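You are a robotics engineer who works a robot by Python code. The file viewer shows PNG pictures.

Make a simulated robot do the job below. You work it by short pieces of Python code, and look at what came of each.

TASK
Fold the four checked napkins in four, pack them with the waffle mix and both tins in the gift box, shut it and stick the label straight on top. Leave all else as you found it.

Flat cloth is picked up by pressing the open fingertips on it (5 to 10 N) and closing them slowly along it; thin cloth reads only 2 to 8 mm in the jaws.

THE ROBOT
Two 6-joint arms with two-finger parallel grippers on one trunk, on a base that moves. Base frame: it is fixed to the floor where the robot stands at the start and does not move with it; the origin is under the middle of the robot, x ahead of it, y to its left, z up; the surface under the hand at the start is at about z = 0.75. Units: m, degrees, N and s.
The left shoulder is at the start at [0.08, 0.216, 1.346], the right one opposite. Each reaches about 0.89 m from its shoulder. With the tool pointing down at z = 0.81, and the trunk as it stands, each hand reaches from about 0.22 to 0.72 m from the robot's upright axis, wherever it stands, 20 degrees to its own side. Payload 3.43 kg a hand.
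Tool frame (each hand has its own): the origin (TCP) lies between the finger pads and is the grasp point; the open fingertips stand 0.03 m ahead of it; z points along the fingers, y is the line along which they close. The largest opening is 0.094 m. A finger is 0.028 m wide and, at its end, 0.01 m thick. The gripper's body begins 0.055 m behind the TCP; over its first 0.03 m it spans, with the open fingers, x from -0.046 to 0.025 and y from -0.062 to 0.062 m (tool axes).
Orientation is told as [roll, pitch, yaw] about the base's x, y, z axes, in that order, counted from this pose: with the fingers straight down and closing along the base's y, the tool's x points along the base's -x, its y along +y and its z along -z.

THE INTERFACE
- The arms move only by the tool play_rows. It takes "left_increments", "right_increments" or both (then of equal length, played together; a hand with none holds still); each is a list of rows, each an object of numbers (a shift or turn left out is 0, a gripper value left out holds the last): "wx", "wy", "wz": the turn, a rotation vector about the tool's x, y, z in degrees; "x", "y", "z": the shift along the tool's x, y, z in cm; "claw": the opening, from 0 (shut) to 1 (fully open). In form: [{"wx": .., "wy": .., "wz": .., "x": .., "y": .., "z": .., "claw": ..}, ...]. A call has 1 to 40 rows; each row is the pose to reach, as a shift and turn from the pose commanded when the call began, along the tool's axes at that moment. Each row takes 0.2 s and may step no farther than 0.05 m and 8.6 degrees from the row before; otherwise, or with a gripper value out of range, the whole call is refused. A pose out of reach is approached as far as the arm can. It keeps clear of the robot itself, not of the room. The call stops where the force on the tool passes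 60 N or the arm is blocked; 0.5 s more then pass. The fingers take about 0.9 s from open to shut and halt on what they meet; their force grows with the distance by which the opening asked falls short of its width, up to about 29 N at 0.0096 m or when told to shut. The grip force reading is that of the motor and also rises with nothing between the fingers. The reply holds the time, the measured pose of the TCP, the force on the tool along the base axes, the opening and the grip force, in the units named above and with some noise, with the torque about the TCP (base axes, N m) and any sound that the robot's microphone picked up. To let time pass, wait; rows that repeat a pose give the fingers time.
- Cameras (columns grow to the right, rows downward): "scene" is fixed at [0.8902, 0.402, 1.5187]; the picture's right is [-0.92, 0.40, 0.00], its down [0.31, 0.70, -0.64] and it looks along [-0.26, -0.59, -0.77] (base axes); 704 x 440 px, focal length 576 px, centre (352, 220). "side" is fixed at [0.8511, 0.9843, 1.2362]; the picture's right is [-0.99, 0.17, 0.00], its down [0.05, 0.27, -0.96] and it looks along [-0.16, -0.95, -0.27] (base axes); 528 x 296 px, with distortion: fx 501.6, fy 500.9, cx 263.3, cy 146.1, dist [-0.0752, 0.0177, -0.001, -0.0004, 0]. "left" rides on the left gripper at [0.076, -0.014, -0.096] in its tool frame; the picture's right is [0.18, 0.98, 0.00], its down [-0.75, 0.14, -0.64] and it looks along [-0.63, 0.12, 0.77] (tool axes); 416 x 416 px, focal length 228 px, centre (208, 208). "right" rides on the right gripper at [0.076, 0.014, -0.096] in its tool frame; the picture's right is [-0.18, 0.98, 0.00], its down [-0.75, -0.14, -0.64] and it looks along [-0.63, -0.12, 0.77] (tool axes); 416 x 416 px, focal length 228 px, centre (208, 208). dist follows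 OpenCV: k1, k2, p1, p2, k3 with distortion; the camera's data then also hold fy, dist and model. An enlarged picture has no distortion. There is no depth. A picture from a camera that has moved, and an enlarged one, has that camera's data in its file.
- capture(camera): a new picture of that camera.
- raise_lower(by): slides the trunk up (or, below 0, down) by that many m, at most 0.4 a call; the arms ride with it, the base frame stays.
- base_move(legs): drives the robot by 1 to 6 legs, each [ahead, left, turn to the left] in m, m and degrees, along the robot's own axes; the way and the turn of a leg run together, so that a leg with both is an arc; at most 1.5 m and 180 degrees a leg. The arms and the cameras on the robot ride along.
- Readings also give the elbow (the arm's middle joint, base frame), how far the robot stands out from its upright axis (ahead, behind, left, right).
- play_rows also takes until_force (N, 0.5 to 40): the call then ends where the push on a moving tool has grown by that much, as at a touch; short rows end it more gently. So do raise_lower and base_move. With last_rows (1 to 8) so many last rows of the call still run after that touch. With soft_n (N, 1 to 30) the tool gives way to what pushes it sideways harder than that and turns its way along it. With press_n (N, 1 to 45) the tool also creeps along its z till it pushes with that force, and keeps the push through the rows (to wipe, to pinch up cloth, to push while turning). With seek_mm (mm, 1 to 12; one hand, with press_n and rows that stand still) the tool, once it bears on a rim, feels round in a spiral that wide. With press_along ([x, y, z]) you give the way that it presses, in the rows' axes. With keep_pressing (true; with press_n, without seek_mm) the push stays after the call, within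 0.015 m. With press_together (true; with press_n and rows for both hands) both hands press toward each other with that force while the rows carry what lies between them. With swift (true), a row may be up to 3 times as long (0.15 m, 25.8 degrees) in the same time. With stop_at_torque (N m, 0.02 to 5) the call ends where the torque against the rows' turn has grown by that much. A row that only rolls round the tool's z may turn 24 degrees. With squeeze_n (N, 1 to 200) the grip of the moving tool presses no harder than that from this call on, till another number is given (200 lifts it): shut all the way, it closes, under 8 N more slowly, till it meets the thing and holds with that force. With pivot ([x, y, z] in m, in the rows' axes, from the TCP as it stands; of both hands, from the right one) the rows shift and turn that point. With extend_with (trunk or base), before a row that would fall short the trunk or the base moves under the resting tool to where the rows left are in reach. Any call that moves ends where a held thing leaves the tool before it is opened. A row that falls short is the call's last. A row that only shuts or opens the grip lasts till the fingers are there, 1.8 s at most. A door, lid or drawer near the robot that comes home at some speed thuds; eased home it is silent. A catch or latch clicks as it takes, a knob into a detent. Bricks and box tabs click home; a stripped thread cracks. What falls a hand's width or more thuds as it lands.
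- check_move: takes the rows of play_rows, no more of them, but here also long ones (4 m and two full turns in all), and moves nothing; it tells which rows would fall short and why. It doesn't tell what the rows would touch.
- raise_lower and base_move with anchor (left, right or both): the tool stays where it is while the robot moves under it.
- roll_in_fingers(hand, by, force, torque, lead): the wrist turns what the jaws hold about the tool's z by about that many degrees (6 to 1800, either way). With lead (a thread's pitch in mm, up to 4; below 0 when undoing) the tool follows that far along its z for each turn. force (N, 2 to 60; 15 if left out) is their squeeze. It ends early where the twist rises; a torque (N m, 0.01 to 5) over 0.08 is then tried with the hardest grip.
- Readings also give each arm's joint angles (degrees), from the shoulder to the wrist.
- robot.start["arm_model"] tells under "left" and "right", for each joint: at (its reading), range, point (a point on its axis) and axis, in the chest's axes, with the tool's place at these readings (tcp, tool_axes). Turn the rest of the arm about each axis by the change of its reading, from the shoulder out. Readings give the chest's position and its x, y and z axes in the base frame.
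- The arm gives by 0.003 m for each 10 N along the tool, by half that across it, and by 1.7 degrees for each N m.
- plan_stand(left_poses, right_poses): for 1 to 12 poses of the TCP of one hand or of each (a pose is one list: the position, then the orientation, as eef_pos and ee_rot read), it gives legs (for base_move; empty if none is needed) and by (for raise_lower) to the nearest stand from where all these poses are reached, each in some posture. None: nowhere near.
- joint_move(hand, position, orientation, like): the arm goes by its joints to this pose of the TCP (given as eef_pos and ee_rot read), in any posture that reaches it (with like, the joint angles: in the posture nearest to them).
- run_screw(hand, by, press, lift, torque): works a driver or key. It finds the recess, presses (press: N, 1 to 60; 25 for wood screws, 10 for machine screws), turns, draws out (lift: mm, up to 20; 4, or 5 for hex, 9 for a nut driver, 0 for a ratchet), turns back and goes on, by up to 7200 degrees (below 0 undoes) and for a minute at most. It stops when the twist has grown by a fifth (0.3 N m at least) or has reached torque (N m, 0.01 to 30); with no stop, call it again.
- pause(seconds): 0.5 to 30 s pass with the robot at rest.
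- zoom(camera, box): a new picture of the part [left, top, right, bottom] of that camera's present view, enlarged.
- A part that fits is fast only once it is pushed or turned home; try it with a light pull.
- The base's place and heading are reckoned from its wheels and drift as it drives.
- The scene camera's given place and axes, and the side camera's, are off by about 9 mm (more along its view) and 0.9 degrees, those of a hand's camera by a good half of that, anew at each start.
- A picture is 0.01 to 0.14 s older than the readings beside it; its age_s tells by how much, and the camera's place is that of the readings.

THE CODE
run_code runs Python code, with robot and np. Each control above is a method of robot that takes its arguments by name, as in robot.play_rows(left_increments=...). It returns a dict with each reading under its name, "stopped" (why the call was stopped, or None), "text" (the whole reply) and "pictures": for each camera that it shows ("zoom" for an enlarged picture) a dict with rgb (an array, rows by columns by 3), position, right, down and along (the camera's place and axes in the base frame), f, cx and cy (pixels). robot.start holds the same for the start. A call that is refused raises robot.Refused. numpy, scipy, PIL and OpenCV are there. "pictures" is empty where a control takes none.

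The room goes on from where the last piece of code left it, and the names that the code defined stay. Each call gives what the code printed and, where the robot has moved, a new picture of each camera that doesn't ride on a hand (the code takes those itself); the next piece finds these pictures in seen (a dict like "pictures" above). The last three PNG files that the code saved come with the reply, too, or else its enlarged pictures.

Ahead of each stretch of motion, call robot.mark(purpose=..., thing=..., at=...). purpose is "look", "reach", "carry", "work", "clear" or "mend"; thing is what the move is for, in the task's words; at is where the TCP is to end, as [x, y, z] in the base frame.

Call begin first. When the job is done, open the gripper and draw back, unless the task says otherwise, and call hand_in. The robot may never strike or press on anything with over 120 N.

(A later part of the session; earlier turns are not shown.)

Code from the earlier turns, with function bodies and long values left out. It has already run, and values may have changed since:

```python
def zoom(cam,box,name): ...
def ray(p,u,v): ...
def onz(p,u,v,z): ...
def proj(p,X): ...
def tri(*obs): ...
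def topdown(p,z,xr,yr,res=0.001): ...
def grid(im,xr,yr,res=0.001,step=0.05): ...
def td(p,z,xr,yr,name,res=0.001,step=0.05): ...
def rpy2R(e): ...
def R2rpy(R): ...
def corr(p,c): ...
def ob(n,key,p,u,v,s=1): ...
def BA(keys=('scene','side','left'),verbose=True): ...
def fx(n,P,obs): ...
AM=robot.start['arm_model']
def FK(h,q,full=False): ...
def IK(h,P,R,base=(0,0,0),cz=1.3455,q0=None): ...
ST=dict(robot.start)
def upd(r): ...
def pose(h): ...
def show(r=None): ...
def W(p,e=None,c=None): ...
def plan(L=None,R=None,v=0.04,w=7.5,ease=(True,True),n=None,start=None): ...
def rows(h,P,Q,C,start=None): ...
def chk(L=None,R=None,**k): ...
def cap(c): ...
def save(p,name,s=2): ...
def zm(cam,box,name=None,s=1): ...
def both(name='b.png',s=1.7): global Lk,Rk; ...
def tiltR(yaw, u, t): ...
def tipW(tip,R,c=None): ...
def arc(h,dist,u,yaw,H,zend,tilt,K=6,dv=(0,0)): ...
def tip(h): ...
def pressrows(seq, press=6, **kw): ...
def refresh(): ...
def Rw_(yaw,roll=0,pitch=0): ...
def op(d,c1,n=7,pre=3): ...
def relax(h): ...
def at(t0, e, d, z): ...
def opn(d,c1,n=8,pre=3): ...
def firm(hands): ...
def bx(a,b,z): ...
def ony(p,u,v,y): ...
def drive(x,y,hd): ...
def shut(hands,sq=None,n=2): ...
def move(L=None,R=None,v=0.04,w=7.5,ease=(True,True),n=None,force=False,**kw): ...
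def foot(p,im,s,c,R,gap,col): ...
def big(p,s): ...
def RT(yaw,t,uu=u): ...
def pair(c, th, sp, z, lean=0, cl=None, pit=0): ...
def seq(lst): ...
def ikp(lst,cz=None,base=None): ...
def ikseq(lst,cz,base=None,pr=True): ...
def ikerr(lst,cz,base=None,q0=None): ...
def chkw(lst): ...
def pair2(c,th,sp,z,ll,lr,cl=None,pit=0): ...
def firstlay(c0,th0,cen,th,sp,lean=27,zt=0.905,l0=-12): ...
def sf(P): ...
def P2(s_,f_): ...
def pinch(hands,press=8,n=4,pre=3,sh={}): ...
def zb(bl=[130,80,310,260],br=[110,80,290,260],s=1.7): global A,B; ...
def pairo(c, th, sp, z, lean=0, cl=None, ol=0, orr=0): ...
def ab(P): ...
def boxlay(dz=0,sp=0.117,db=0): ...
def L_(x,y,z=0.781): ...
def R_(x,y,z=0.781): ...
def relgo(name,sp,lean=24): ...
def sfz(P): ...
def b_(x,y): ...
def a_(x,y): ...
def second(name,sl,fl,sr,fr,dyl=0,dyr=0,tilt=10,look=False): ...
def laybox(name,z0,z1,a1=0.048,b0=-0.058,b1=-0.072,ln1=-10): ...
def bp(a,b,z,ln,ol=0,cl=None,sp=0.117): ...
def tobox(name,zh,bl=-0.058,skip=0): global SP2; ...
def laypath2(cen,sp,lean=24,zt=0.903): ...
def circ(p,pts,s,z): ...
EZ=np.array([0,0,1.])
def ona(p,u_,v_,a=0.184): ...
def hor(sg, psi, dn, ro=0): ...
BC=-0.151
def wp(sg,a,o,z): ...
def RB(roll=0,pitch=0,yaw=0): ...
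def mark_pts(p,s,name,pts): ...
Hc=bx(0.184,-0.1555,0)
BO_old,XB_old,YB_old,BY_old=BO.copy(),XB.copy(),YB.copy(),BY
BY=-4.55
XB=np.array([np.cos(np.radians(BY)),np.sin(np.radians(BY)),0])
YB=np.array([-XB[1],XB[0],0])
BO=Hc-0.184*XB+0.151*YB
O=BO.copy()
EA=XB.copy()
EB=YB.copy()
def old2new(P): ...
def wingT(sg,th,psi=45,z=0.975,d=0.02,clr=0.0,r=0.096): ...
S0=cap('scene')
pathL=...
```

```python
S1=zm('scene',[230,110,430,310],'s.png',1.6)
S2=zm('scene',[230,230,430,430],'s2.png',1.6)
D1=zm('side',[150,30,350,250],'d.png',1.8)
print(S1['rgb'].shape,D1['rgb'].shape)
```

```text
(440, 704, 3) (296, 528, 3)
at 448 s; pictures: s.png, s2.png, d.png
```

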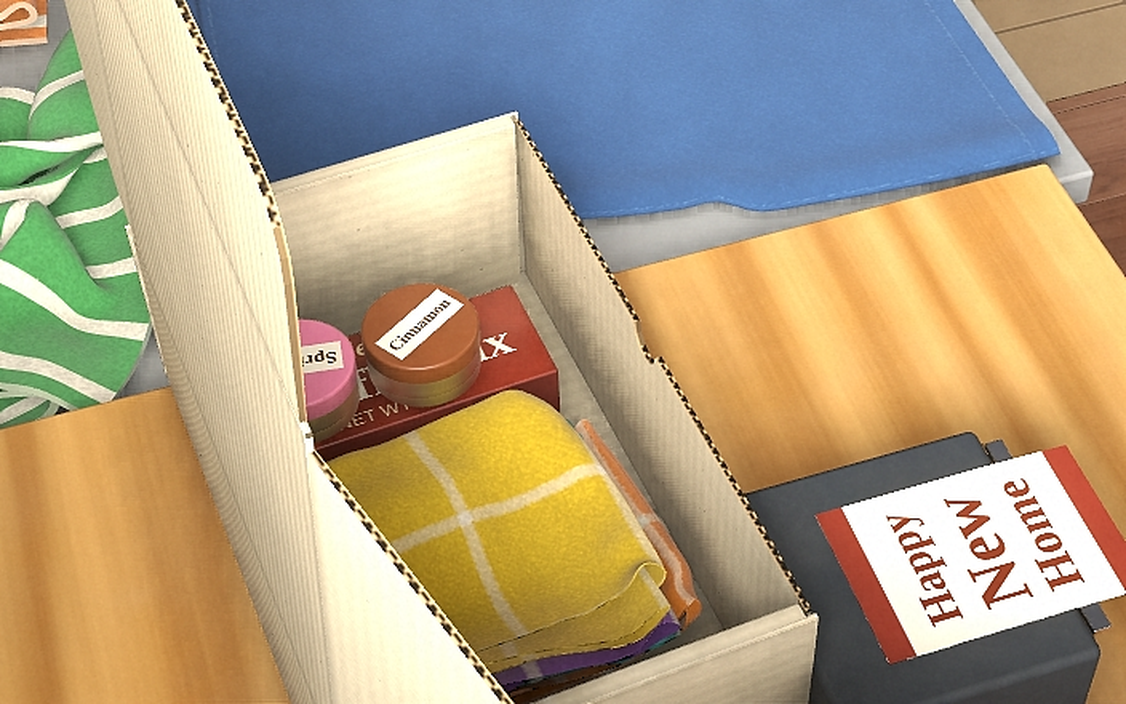

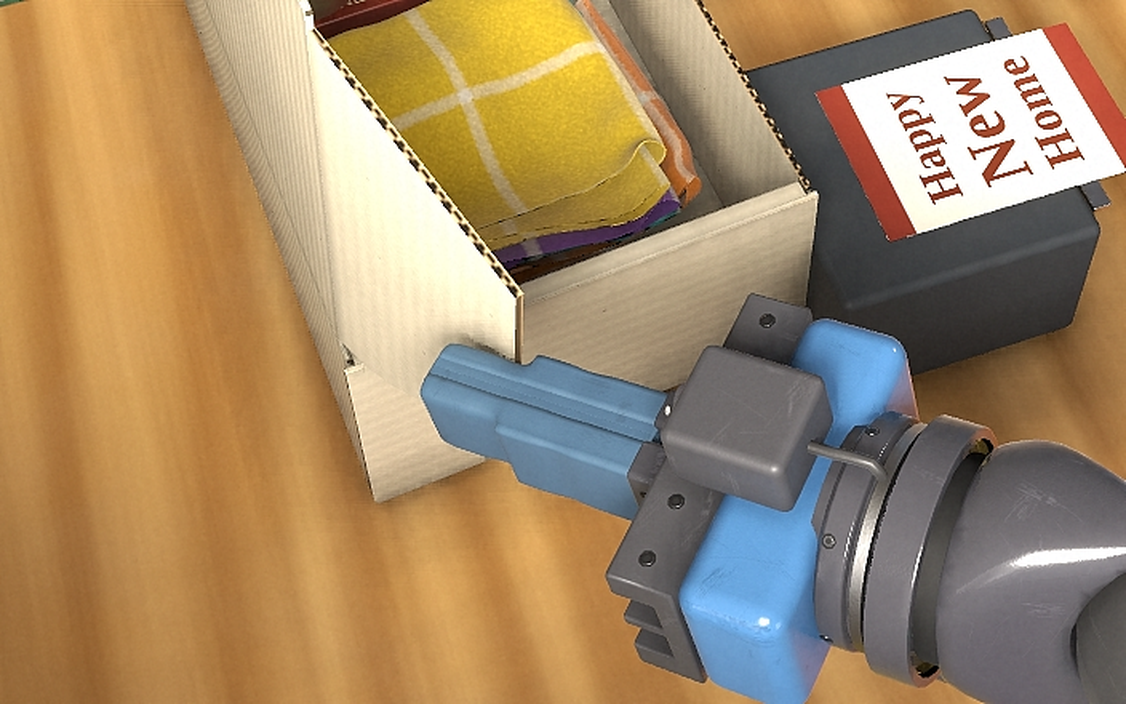

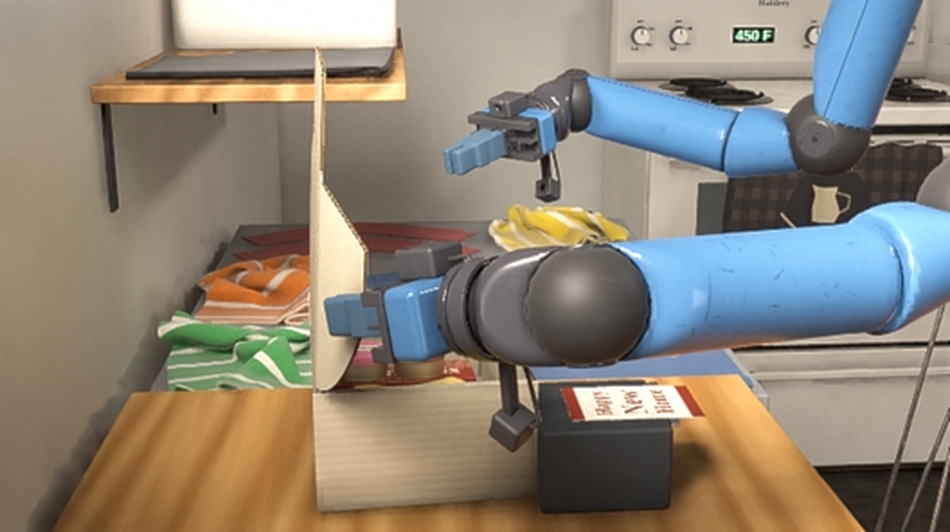

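```python
def sc(p,u,v,z,s=1.6): return old2new_shift(onz(p,u/s,v/s,z))
def old2new_shift(P): return old2new(P)
# before (picture S taken at the start of this context is overwritten; use S0 full frame)
for nm,p,u,v,z in [('FR rim',S1,514,114,0.885),('FL rim',S2,816,192,0.885),('BL rim',S2,345,369,0.885),('BL foot',S2,375,500,0.780),('BR rim',S1,127,227,0.885),('crease top',S2,313,30,1.056),('wing top vertex',S2,519,294,1.023),('flap crease L',S2,308,18,1.063),('disp back-left foot',S2,845,395,0.78)]:
    print(nm,ab(sc(p,u,v,z)))
zb([30,0,230,200],[100,0,380,280])
```

```text
FR rim (-0.0016, -0.3388, 0.885)
FL rim (-0.027, -0.0353, 0.885)
BL rim (0.1574, -0.0212, 0.885)
BL foot (0.1572, -0.0223, 0.78)
BR rim (0.1806, -0.3248, 0.885)
crease top (0.1443, -0.0333, 1.056)
wing top vertex (0.1093, 0.0519, 1.023)
flap crease L (0.1451, -0.0324, 1.063)
disp back-left foot (-0.0339, -0.0035, 0.78)
at 448 s; pictures: b.png
```

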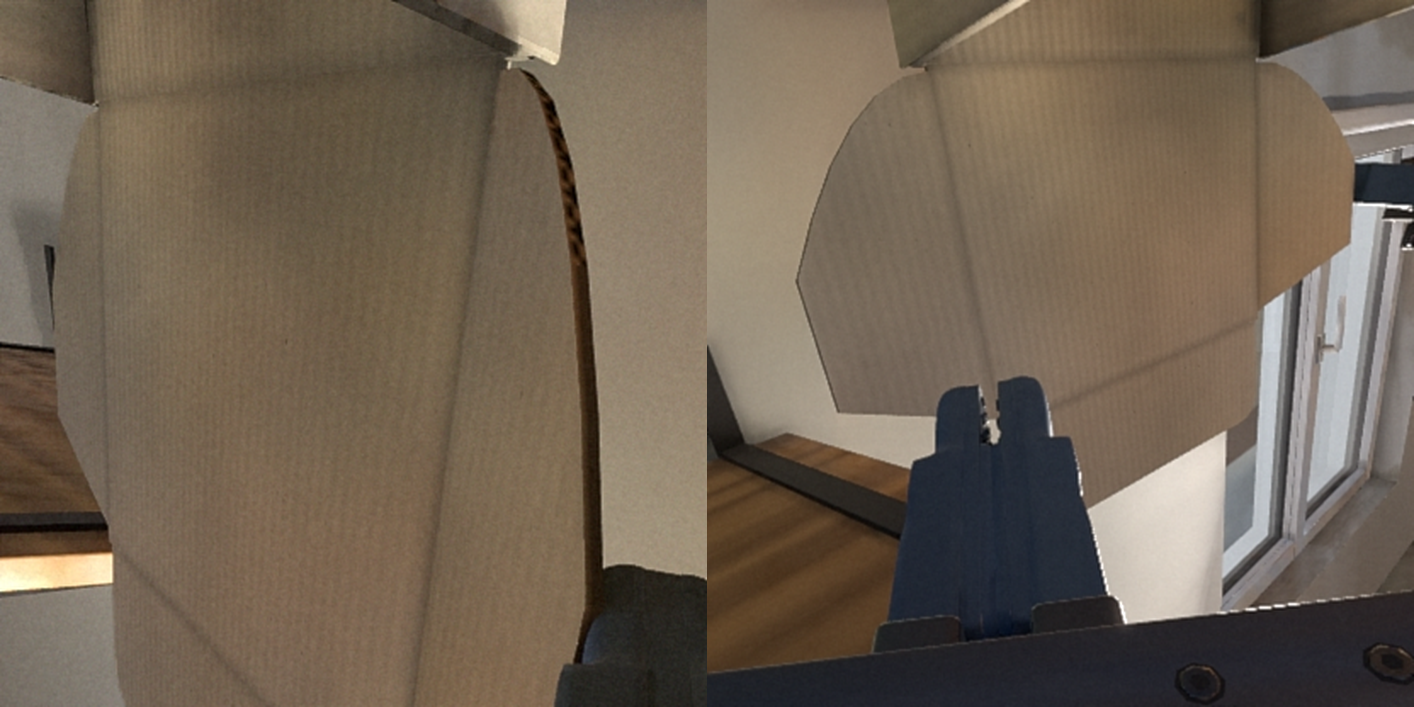

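```python
c45,s45=np.cos(np.radians(4.5)),np.sin(np.radians(4.5))
def cur(a,b,z): # point given in the box's own axes, for its present (slid) pose
    d=np.array([a,b+0.3025]);q=np.array([-0.0020,-0.3388])+np.array([c45*d[0]-s45*d[1],s45*d[0]+c45*d[1]]);return bx(q[0],q[1],z)
for q in [(0,0),(0.185,0),(0.185,-0.3025)]: print(ab(cur(*q,0)))
Rg=hor(-1,4.5,55,90)
pathR=[tipW(cur(0.030,-0.330,0.945),hor(-1,14,42,90),0.45),tipW(cur(0.050,-0.2975,0.900),Rg,0.45),tipW(cur(0.065,-0.2975,0.857),Rg,0.40)]
endR=tipW(bx(0.065,-0.2975,0.857),hor(-1,0,55,90),0)
print(ikerr([[None,w] for w in pathR+[endR]],1.3855));print(chkw([[None,w] for w in pathR+[endR]]))
print([m for m in AM['right']['range']])
```

```text
(-0.0257, -0.0372, 0.0)
(0.1587, -0.0227, 0.0)
(0.1824, -0.3243, 0.0)
[[(112, -65, -19, 0.0)], [(101, -72, 1, 0.0)], [(91, -64, 1, 0.0)], [(89, -65, 12, 0.0)]]
every row is in reach
[[-107.0, 107.0], [-66.0, 124.0], [0.0, 0.0], [2.0, 147.0], [-164.0, 164.0], [-115.0, 115.0], [-172.0, 172.0]]
at 448 s; pictures: scene, side
```

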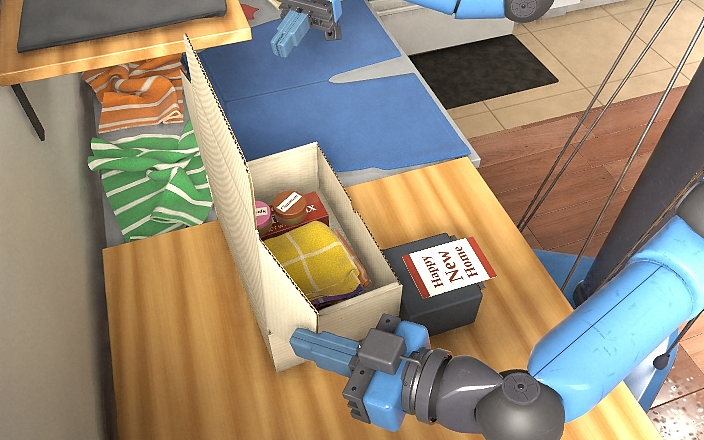

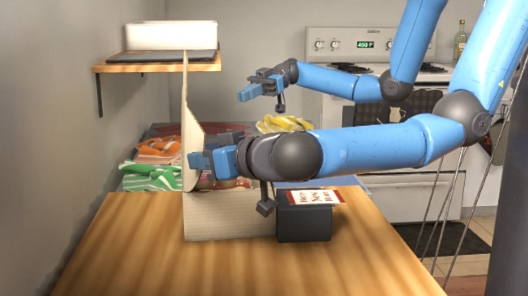

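```python
robot.mark(purpose='reach',thing='gift box: right wall, to steady it',at=[float(x) for x in pathR[-1][0]])
r=move(R=pathR,v=[0.04,0.025,0.018])
print(ab(tip('right')))
Rk=cap('right');mark_pts(Rk,1.8,'r.png',[cur(0.185,-0.2975,0.885),cur(0.10,-0.2975,0.885),cur(0.0,-0.2975,0.885),cur(0,-0.25,0.885)])
S1=zm('scene',[210,70,410,270],'s.png',1.4)
```

```text
t 451.3 stopped: None base [0.125, -0.041, -4.7] chest 1.3855
  left [0.8117, 0.1334, 0.9813] [0.0, -77.1, -49.5] F [-2.6, -1.5, 0.9] open 0.0 gf 23.0
  right [0.7124, -0.2559, 0.881] [0.0, -34.8, -0.3] F [0.8, 0.1, 1.9] open 0.0382 gf 0.0
  > right joints allow a turn about the tool's z of: [170.0, -170.0]
(0.0624, -0.3286, 0.8564)
at 451 s; pictures: scene, side, r.png, s.png
```

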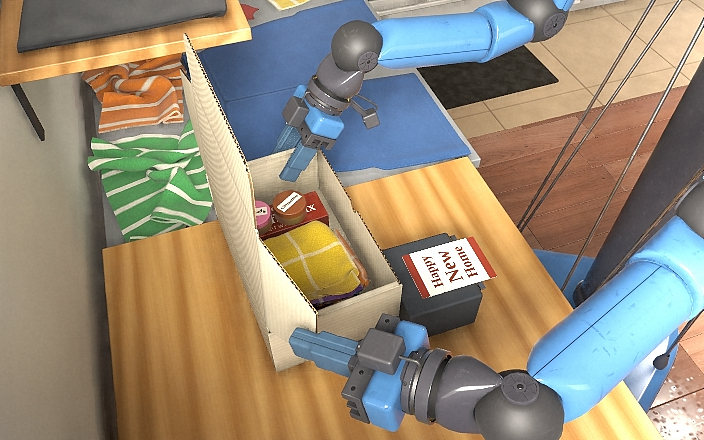

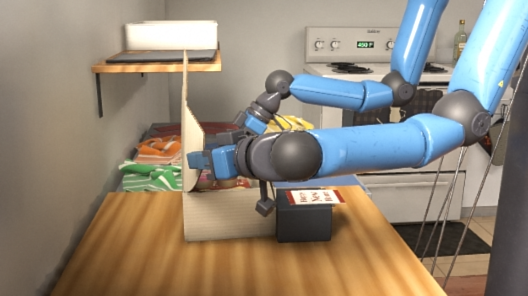

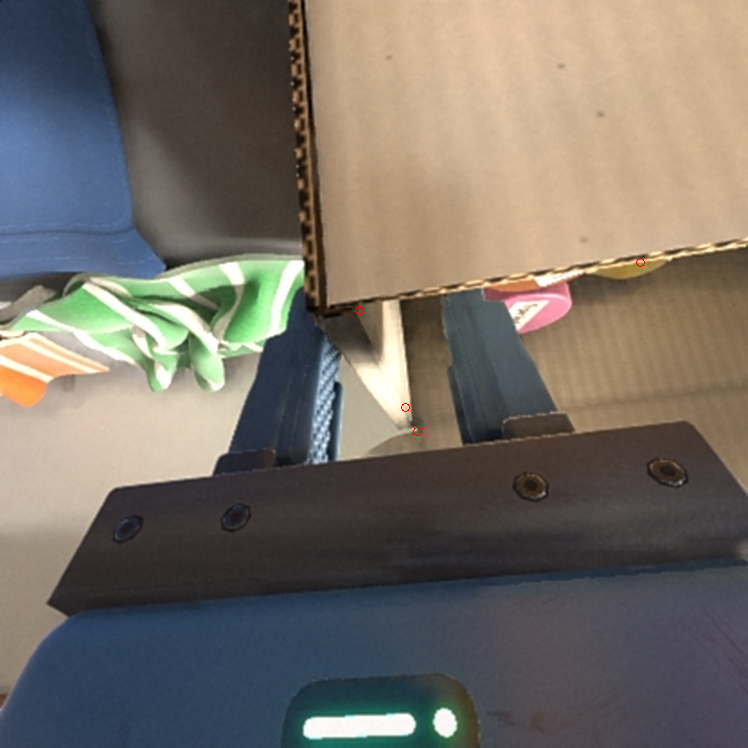

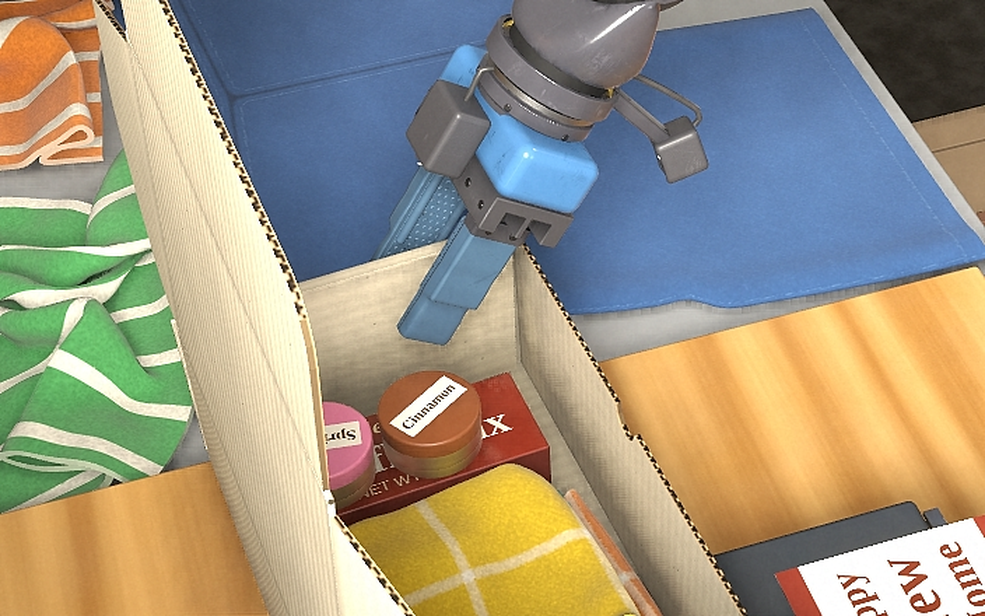

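```python
robot.mark(purpose='mend',thing='gift box: slide it back and steady it',at=[float(x) for x in endR[0]])
r=shut(['right'],15,n=1)
print(ST['right_opening'],ST['right_gripper_force'],ST['right_force'])
if ST['right_opening']<0.016:
    r=move(R=[endR],v=0.008,n=6)
print(ab(tip('right')),ab(tip('left')))
S1=zm('scene',[200,130,520,410],'s.png',1.6)
D1=zm('side',[150,30,350,250],'d.png',1.5)
```

```text
shut [('right', 0.0134, 13.8)] 453.1
0.0134 13.8 [1.1, -4.4, 2.7]
t 454.7 stopped: None base [0.125, -0.041, -4.7] chest 1.3855
  left [0.8112, 0.1334, 0.9816] [0.0, -77.1, -49.5] F [-3.2, -0.9, 0.2] open 0.0 gf 22.1
  right [0.7175, -0.2241, 0.8817] [0.0, -34.9, -4.3] F [-1.3, -3.7, 1.8] open 0.0134 gf 13.9
  > right joints allow a turn about the tool's z of: [160.0, -180.0]
(0.065, -0.2977, 0.8571) (0.1336, 0.0454, 0.9749)
at 455 s; pictures: scene, side, s.png, d.png
```

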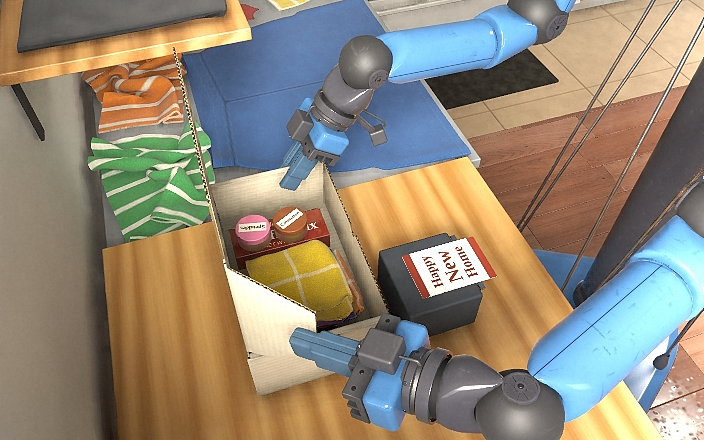

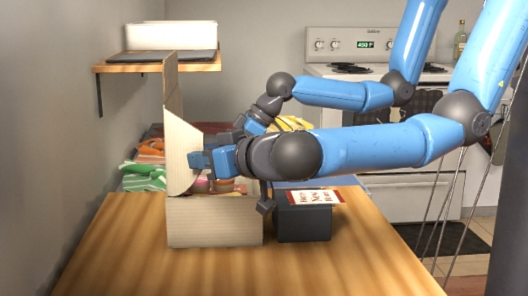

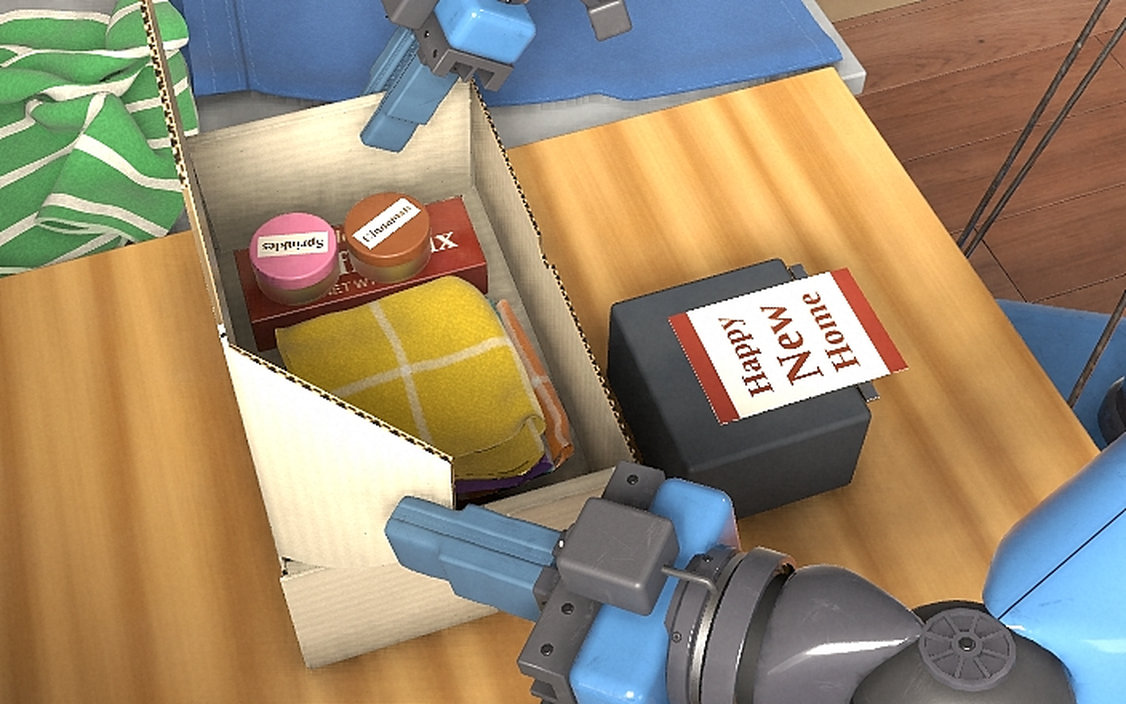

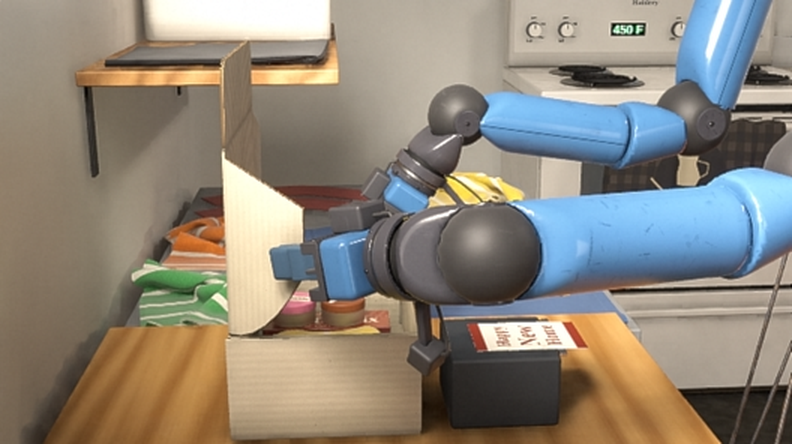

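```python
robot.mark(purpose='work',thing='gift box: left wing of the lid',at=[float(x) for x in wingT(1,130)])
pathL=[tipW(wingT(1,th,psi=45+max(0,th-90)*0.0),hor(1,45,8+min(th,110)/10,90),0) for th in (70,90,110,130)]
r=move(L=pathL,v=0.018,hold=1)
Sa=zm('scene',[200,130,520,410],'s0.png',1.2)
r=move(L=[tipW(wingT(1,th),hor(1,45,8+min(th,110)/10,90),0) for th in (110,88)],v=0.018)
Sb=zm('scene',[200,130,520,410],'s.png',1.6)
Rk=cap('right');Lk=cap('left');save(np.hstack([Lk['rgb'],Rk['rgb']]),'b.png',1.5)
```

```text
t 456.7 stopped: None base [0.125, -0.041, -4.7] chest 1.3855
  left [0.8018, 0.0341, 0.9847] [0.2, -71.2, -49.8] F [-3.2, -2.7, 1.1] open 0.0 gf 22.6
  right [0.7176, -0.2229, 0.8817] [0.1, -34.9, -4.3] F [0.4, -1.3, 2.0] open 0.0134 gf 13.5
  > left joints allow a turn about the tool's z of: [100.0, -240.0]
t 458.2 stopped: None base [0.1251, -0.041, -4.7] chest 1.3855
  left [0.7896, 0.0879, 0.9841] [-0.7, -73.0, -49.0] F [-2.5, -2.1, -0.1] open 0.0 gf 22.7
  right [0.7176, -0.2229, 0.8817] [0.1, -34.9, -4.3] F [0.1, -1.0, 2.5] open 0.0134 gf 13.5
  > left joints allow a turn about the tool's z of: [100.0, -240.0]
at 458 s; pictures: scene, side, s0.png, s.png, b.png
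```

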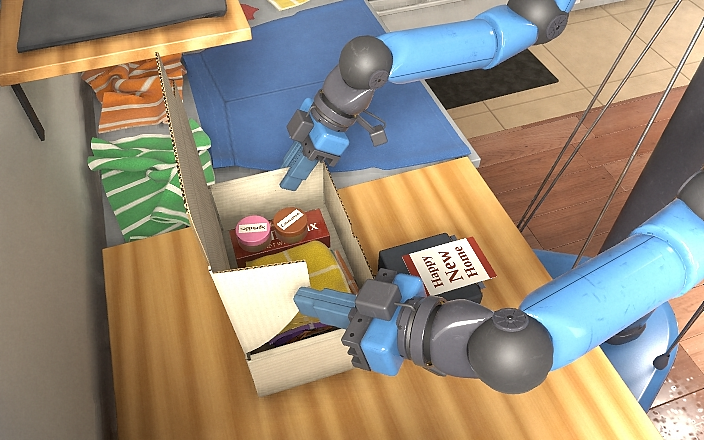

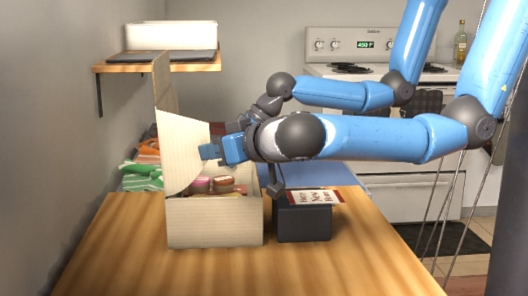

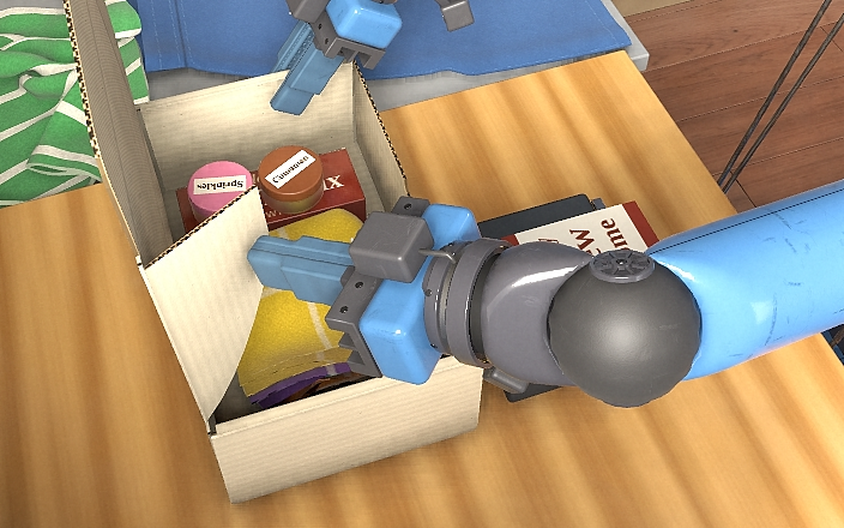

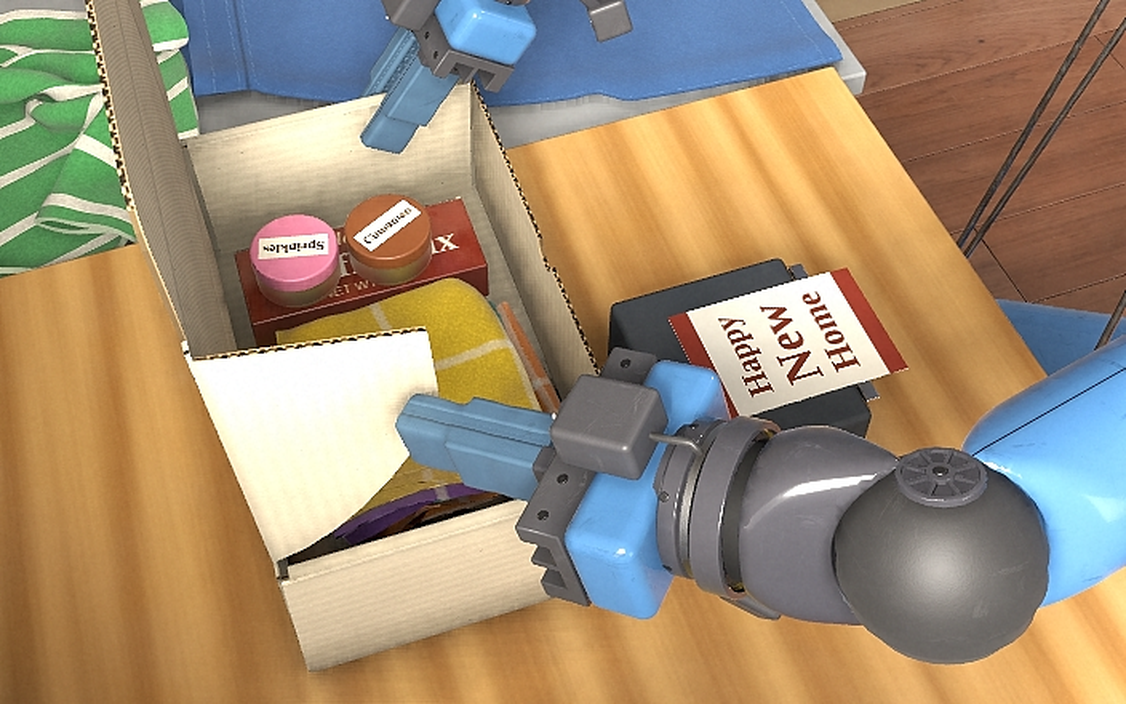

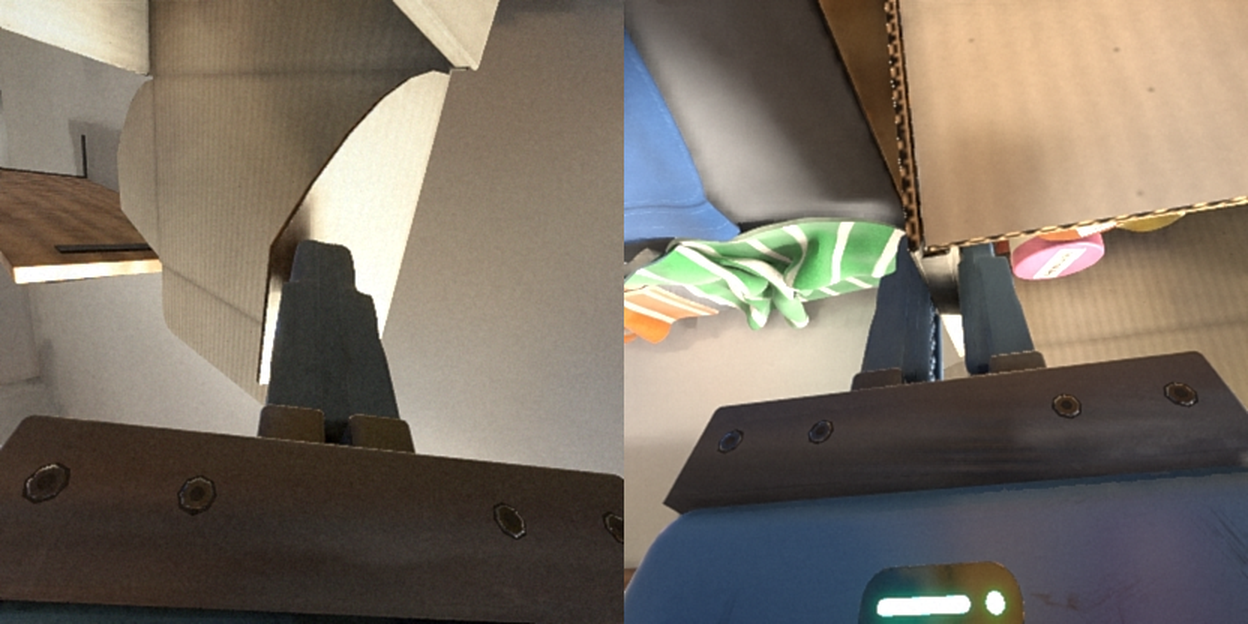

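```python
def wang(p,c,v,s,sg=1):
    C=np.array(ab(sc(p,*c,1.056,s)));V=np.array(ab(sc(p,*v,1.023,s)));d=V-C
    print(C,V,'len %.3f angle %.1f'%(np.hypot(d[0],d[1]),np.degrees(np.arctan2(-d[0],sg*d[1]))))
wang(Sa,(143,266),(260,187),1.2);wang(Sb,(193,358),(425,328),1.6);wang(S1,(226,341),(452,459),1.6)
for nm,p,u,v,z in [('BL rim',Sb,281,581,0.885),('BL foot',Sb,310,668,0.78),('FR rim',Sb,472,83,0.885),('BR rim',Sb,186,146,0.885)]: print(nm,ab(sc(p,u,v,z)))
print(ab(tip('left')))
A=zm('left',[150,120,270,240],'l.png',1.6);S2=zm('scene',[270,270,350,330],'s.png',1.2)
```

```text
[ 0.1973 -0.0087  1.056 ] [ 0.1232 -0.0679  1.023 ] len 0.095 angle 128.6
[ 0.1968 -0.0069  1.056 ] [ 0.1026 -0.0149  1.023 ] len 0.095 angle 94.9
[ 0.183  -0.0107  1.056 ] [0.1105 0.0503 1.023 ] len 0.095 angle 49.9
BL rim (0.1887, 0.0051, 0.885)
BL foot (0.1874, 0.0031, 0.78)
FR rim (0.001, -0.2886, 0.885)
BR rim (0.1801, -0.2939, 0.885)
(0.1152, -0.0014, 0.9753)
at 458 s; pictures: l.png, s.png
```

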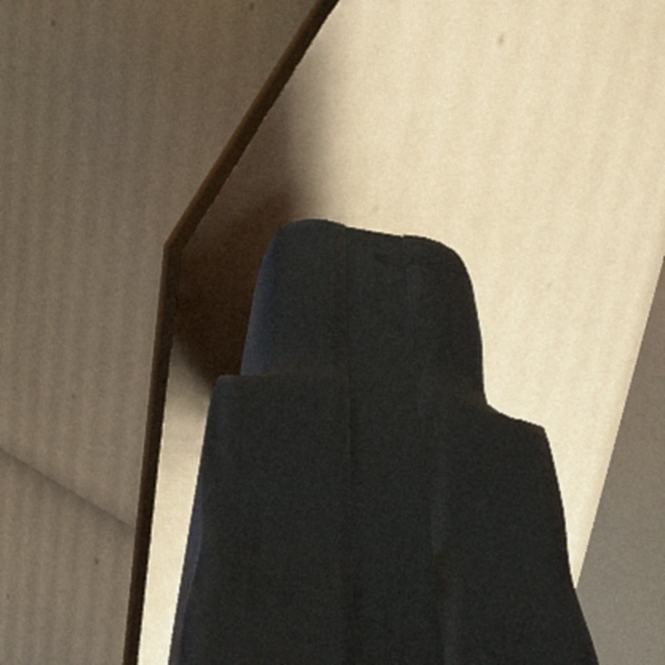

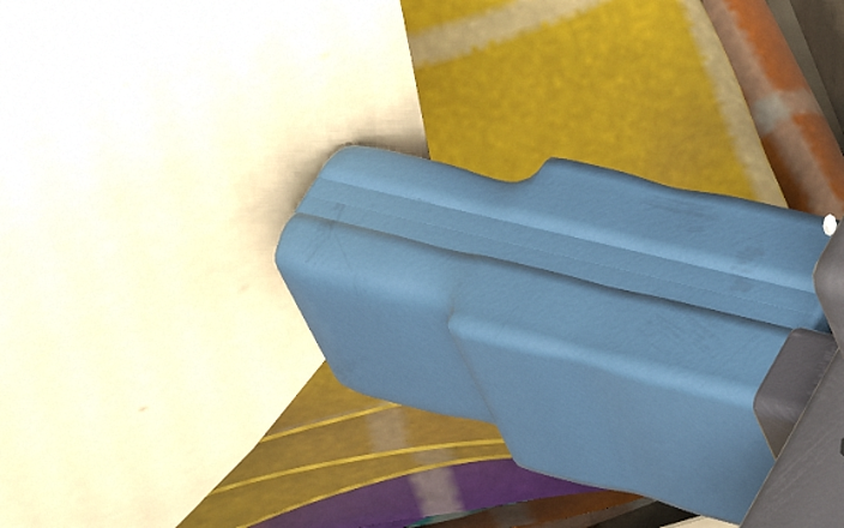

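```python
robot.mark(purpose='clear',thing='gift box: left wing of the lid',at=[float(x) for x in wingT(1,62)])
r=move(L=[tipW(wingT(1,th),hor(1,45,8+min(th,110)/10,90),0) for th in (75,62)],v=0.018)
Sb=zm('scene',[200,130,520,410],'s.png',1.6)
A=zm('left',[130,60,330,260],'l.png',1.6)
```

```text
t 459.5 stopped: None base [0.125, -0.041, -4.7] chest 1.3855
  left [0.8015, 0.1192, 0.9824] [1.0, -75.8, -50.4] F [-2.2, -3.1, 1.2] open 0.0 gf 22.6
  right [0.7176, -0.223, 0.8817] [0.1, -34.9, -4.3] F [0.5, -1.1, 2.4] open 0.0134 gf 12.9
  > left joints allow a turn about the tool's z of: [90.0, -250.0]
at 459 s; pictures: scene, side, s.png, l.png
```

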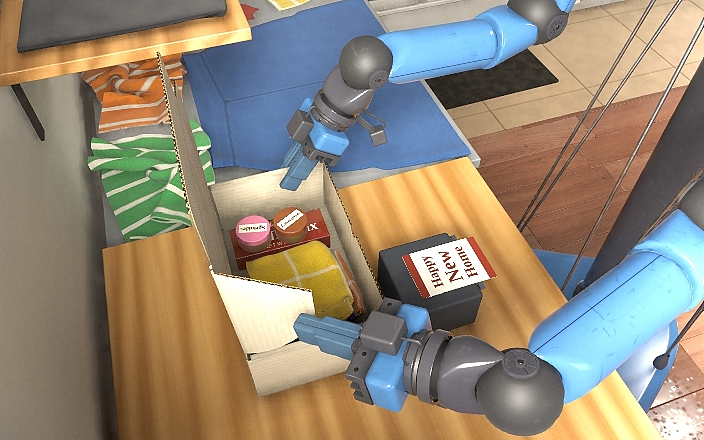

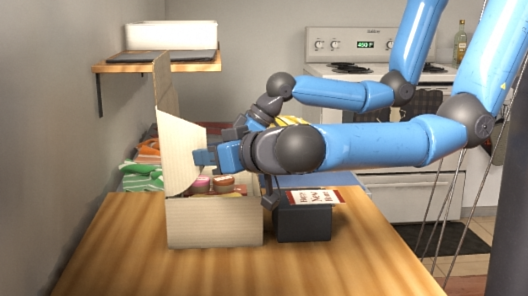

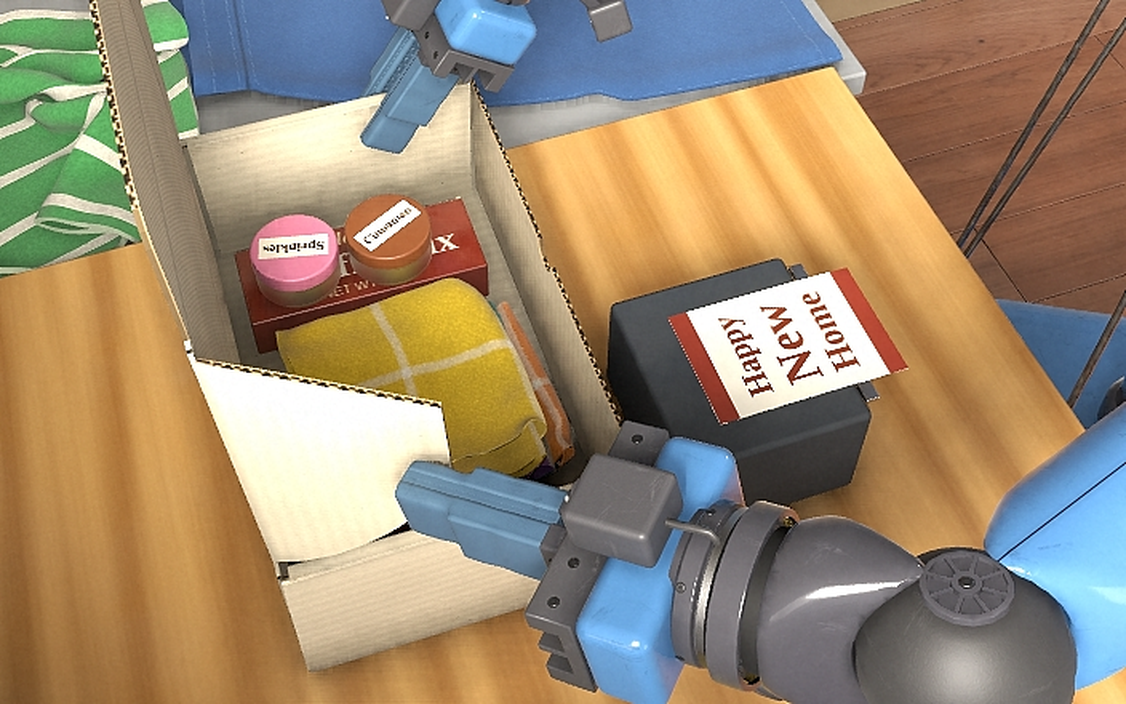

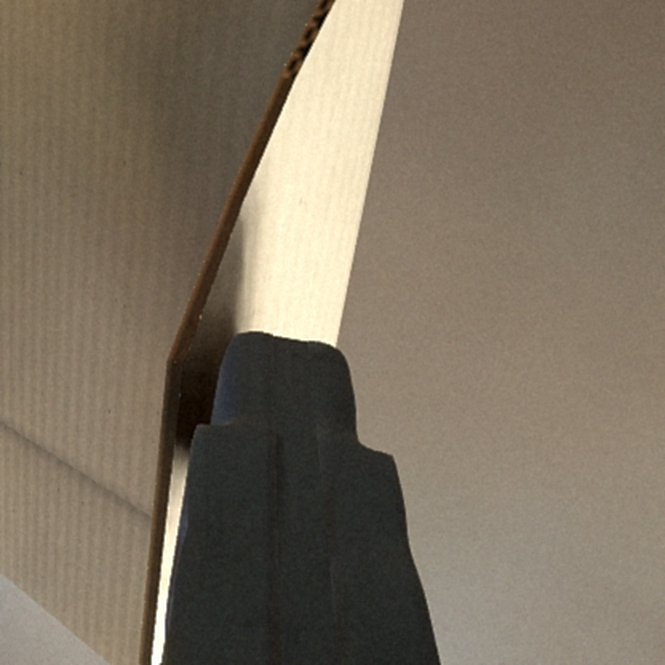

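```python
wang(Sb,(196,359),(442,403),1.6);print(ab(tip('left')))
S2=zm('scene',[270,290,350,350],'s.png',1.2)
D1=zm('side',[170,120,250,190],'d.png',1.5)
```

```text
[ 0.1957 -0.006   1.056 ] [0.1067 0.0238 1.023 ] len 0.094 angle 71.5
(0.125, 0.0306, 0.975)
at 459 s; pictures: s.png, d.png
```

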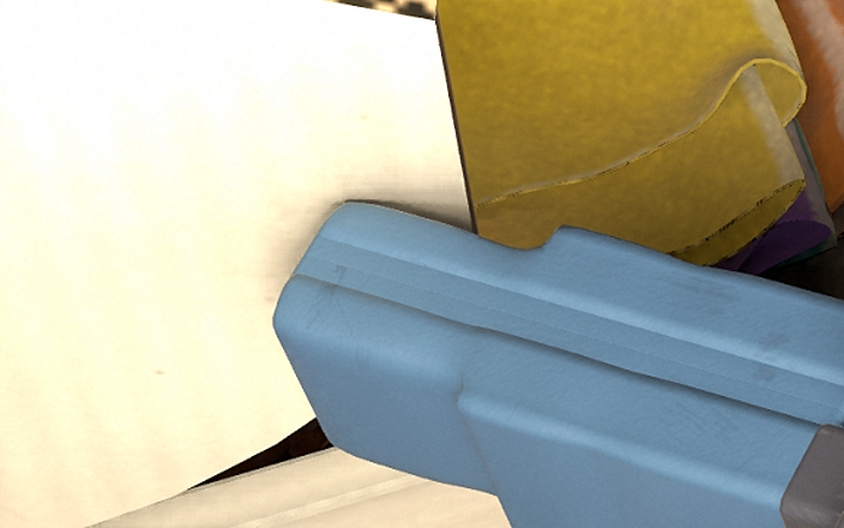

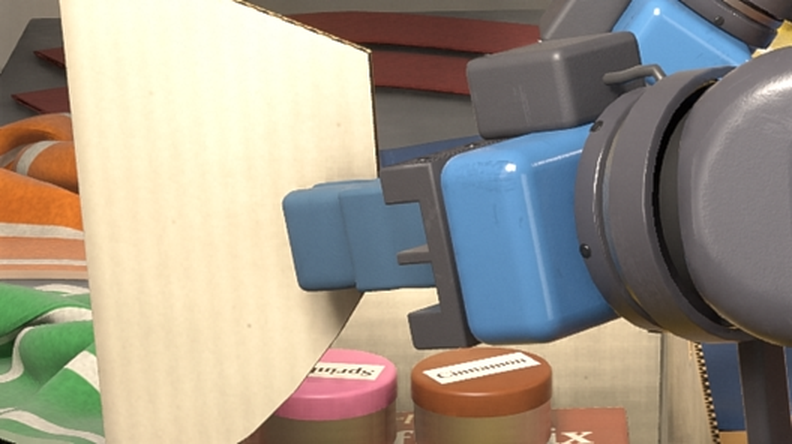

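```python
def handpts(h,g=0.04):
    sy=-1 if h=='left' else 1;P=[]
    def box(x,y,z,n=4):
        P.extend([[a,b,c] for a in np.linspace(*x,n) for b in np.linspace(*y,n) for c in np.linspace(*z,n)])
    for s_ in(-1,1):
        box((-.014,.014),(s_*g/2,s_*(g/2+.011)),(0,.03),3);box((-.014,.014),(s_*g/2,s_*(g/2+.018)),(-.055,0),3)
    box((-.046,.025),(-.062,.062),(-.085,-.055),6);box((-.075,-.03),(-.022,.022),(-.11,-.058));box((-.035,.035),(-.056,.056),(-.125,-.085),5)
    box((.065,.105),(sy*.014-.016,sy*.014+.016),(-.125,-.09))
    for z in np.linspace(-.33,-.125,9): P.extend([[.048*np.cos(t),.048*np.sin(t),z] for t in np.linspace(0,6.28,12)])
    return np.array(P)
OBS={'shelf':((0.072,0.5),(-1.2,-0.345),(1.081,1.10)),'disp':((-0.178,-0.028),(-0.128,0.002),(0.78,0.857)),'front':((0,0.004),(-0.3025,0),(0.78,0.885)),
 'lwall':((0,0.185),(-0.013,0),(0.78,0.885)),'rwall':((0,0.185),(-0.3025,-0.2895),(0.78,0.885)),'table':((-0.3,0.35),(-1,1),(0.5,0.78))}
def toab(P): d=np.atleast_2d(P)-BO;return np.column_stack([d@XB,d@YB,np.atleast_2d(P)[:,2]])
def clear(L=None,R=None,obs=None,**k):
    pl=plan(L,R,**k);out={};allp={}
    for h,(P,Q,C) in pl.items():
        allp[h]=[toab(p+handpts(h,c*0.094)@q.T) for p,q,c in zip(P,Q,C)]
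        for nm,bb in (obs or OBS).items():
            lo=np.array([b[0] for b in bb]);hi=np.array([b[1] for b in bb])
            d=[np.linalg.norm(np.maximum(0,np.maximum(lo-x,x-hi)),axis=1).min() for x in allp[h]]
            if min(d)<0.04: out[h[0]+':'+nm]=(round(float(min(d)),3),int(np.argmin(d)))
    if len(allp)==2:
        from scipy.spatial import cKDTree
        out['hands']=round(float(min(cKDTree(x).query(y)[0].min() for x,y in zip(allp['left'],allp['right']))),3)
    print(len(P),'rows',out)
KA=[0.191,0.0]  # crease a at grip height, b offset of the box
def forkT(sg,th,psi,g,d=0.03,clr=0.0,z=0.985):
    t,p=np.radians(th),np.radians(psi);e=np.array([-np.sin(t),np.cos(t)])
    f=np.array([np.cos(p),-np.sin(p)]);s=np.array([-np.sin(p),-np.cos(p)])
    T=0.096*e+d*f+(g/2-0.002-clr)*s
    return wp(sg,KA[0]+T[0],T[1],z)+KA[1]*EB
t0=tip('right')
pathR=[tipW(t0+0.004*EZ,pose('right')[1],0.36),tipW(bx(0.045,-0.300,0.905),hor(-1,3,46,90),0.45),tipW(bx(0.065,-0.36,0.955),hor(-1,26,20,90),0.53),tipW(forkT(-1,0,48,0.05,-0.022,0.007,0.982),hor(-1,48,6,90),0.53)]
print(ab(pathR[-1][0]+0.03*pathR[-1][1][:,2]))
clear(R=pathR,v=0.035);print(ikerr([[None,w] for w in pathR],1.3855));chk(R=pathR,v=0.035)
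Sb=zm('scene',[200,130,520,410],'s.png',1.6)
save(S0,'s0.png',1.6)
```

```text
(0.1644, -0.3906, 0.982)
13 rows {'r:shelf': (0.009, 11), 'r:front': (0.02, 0), 'r:rwall': (0.0, 0)}
[[(90, -65, 11, 0.0)], [(103, -61, 8, 0.0)], [(99, -47, -56, 0.0)], [(52, -68, -96, 0.0)]]
13 rows: every row is in reach
at 459 s; pictures: scene, side, s.png, s0.png
```

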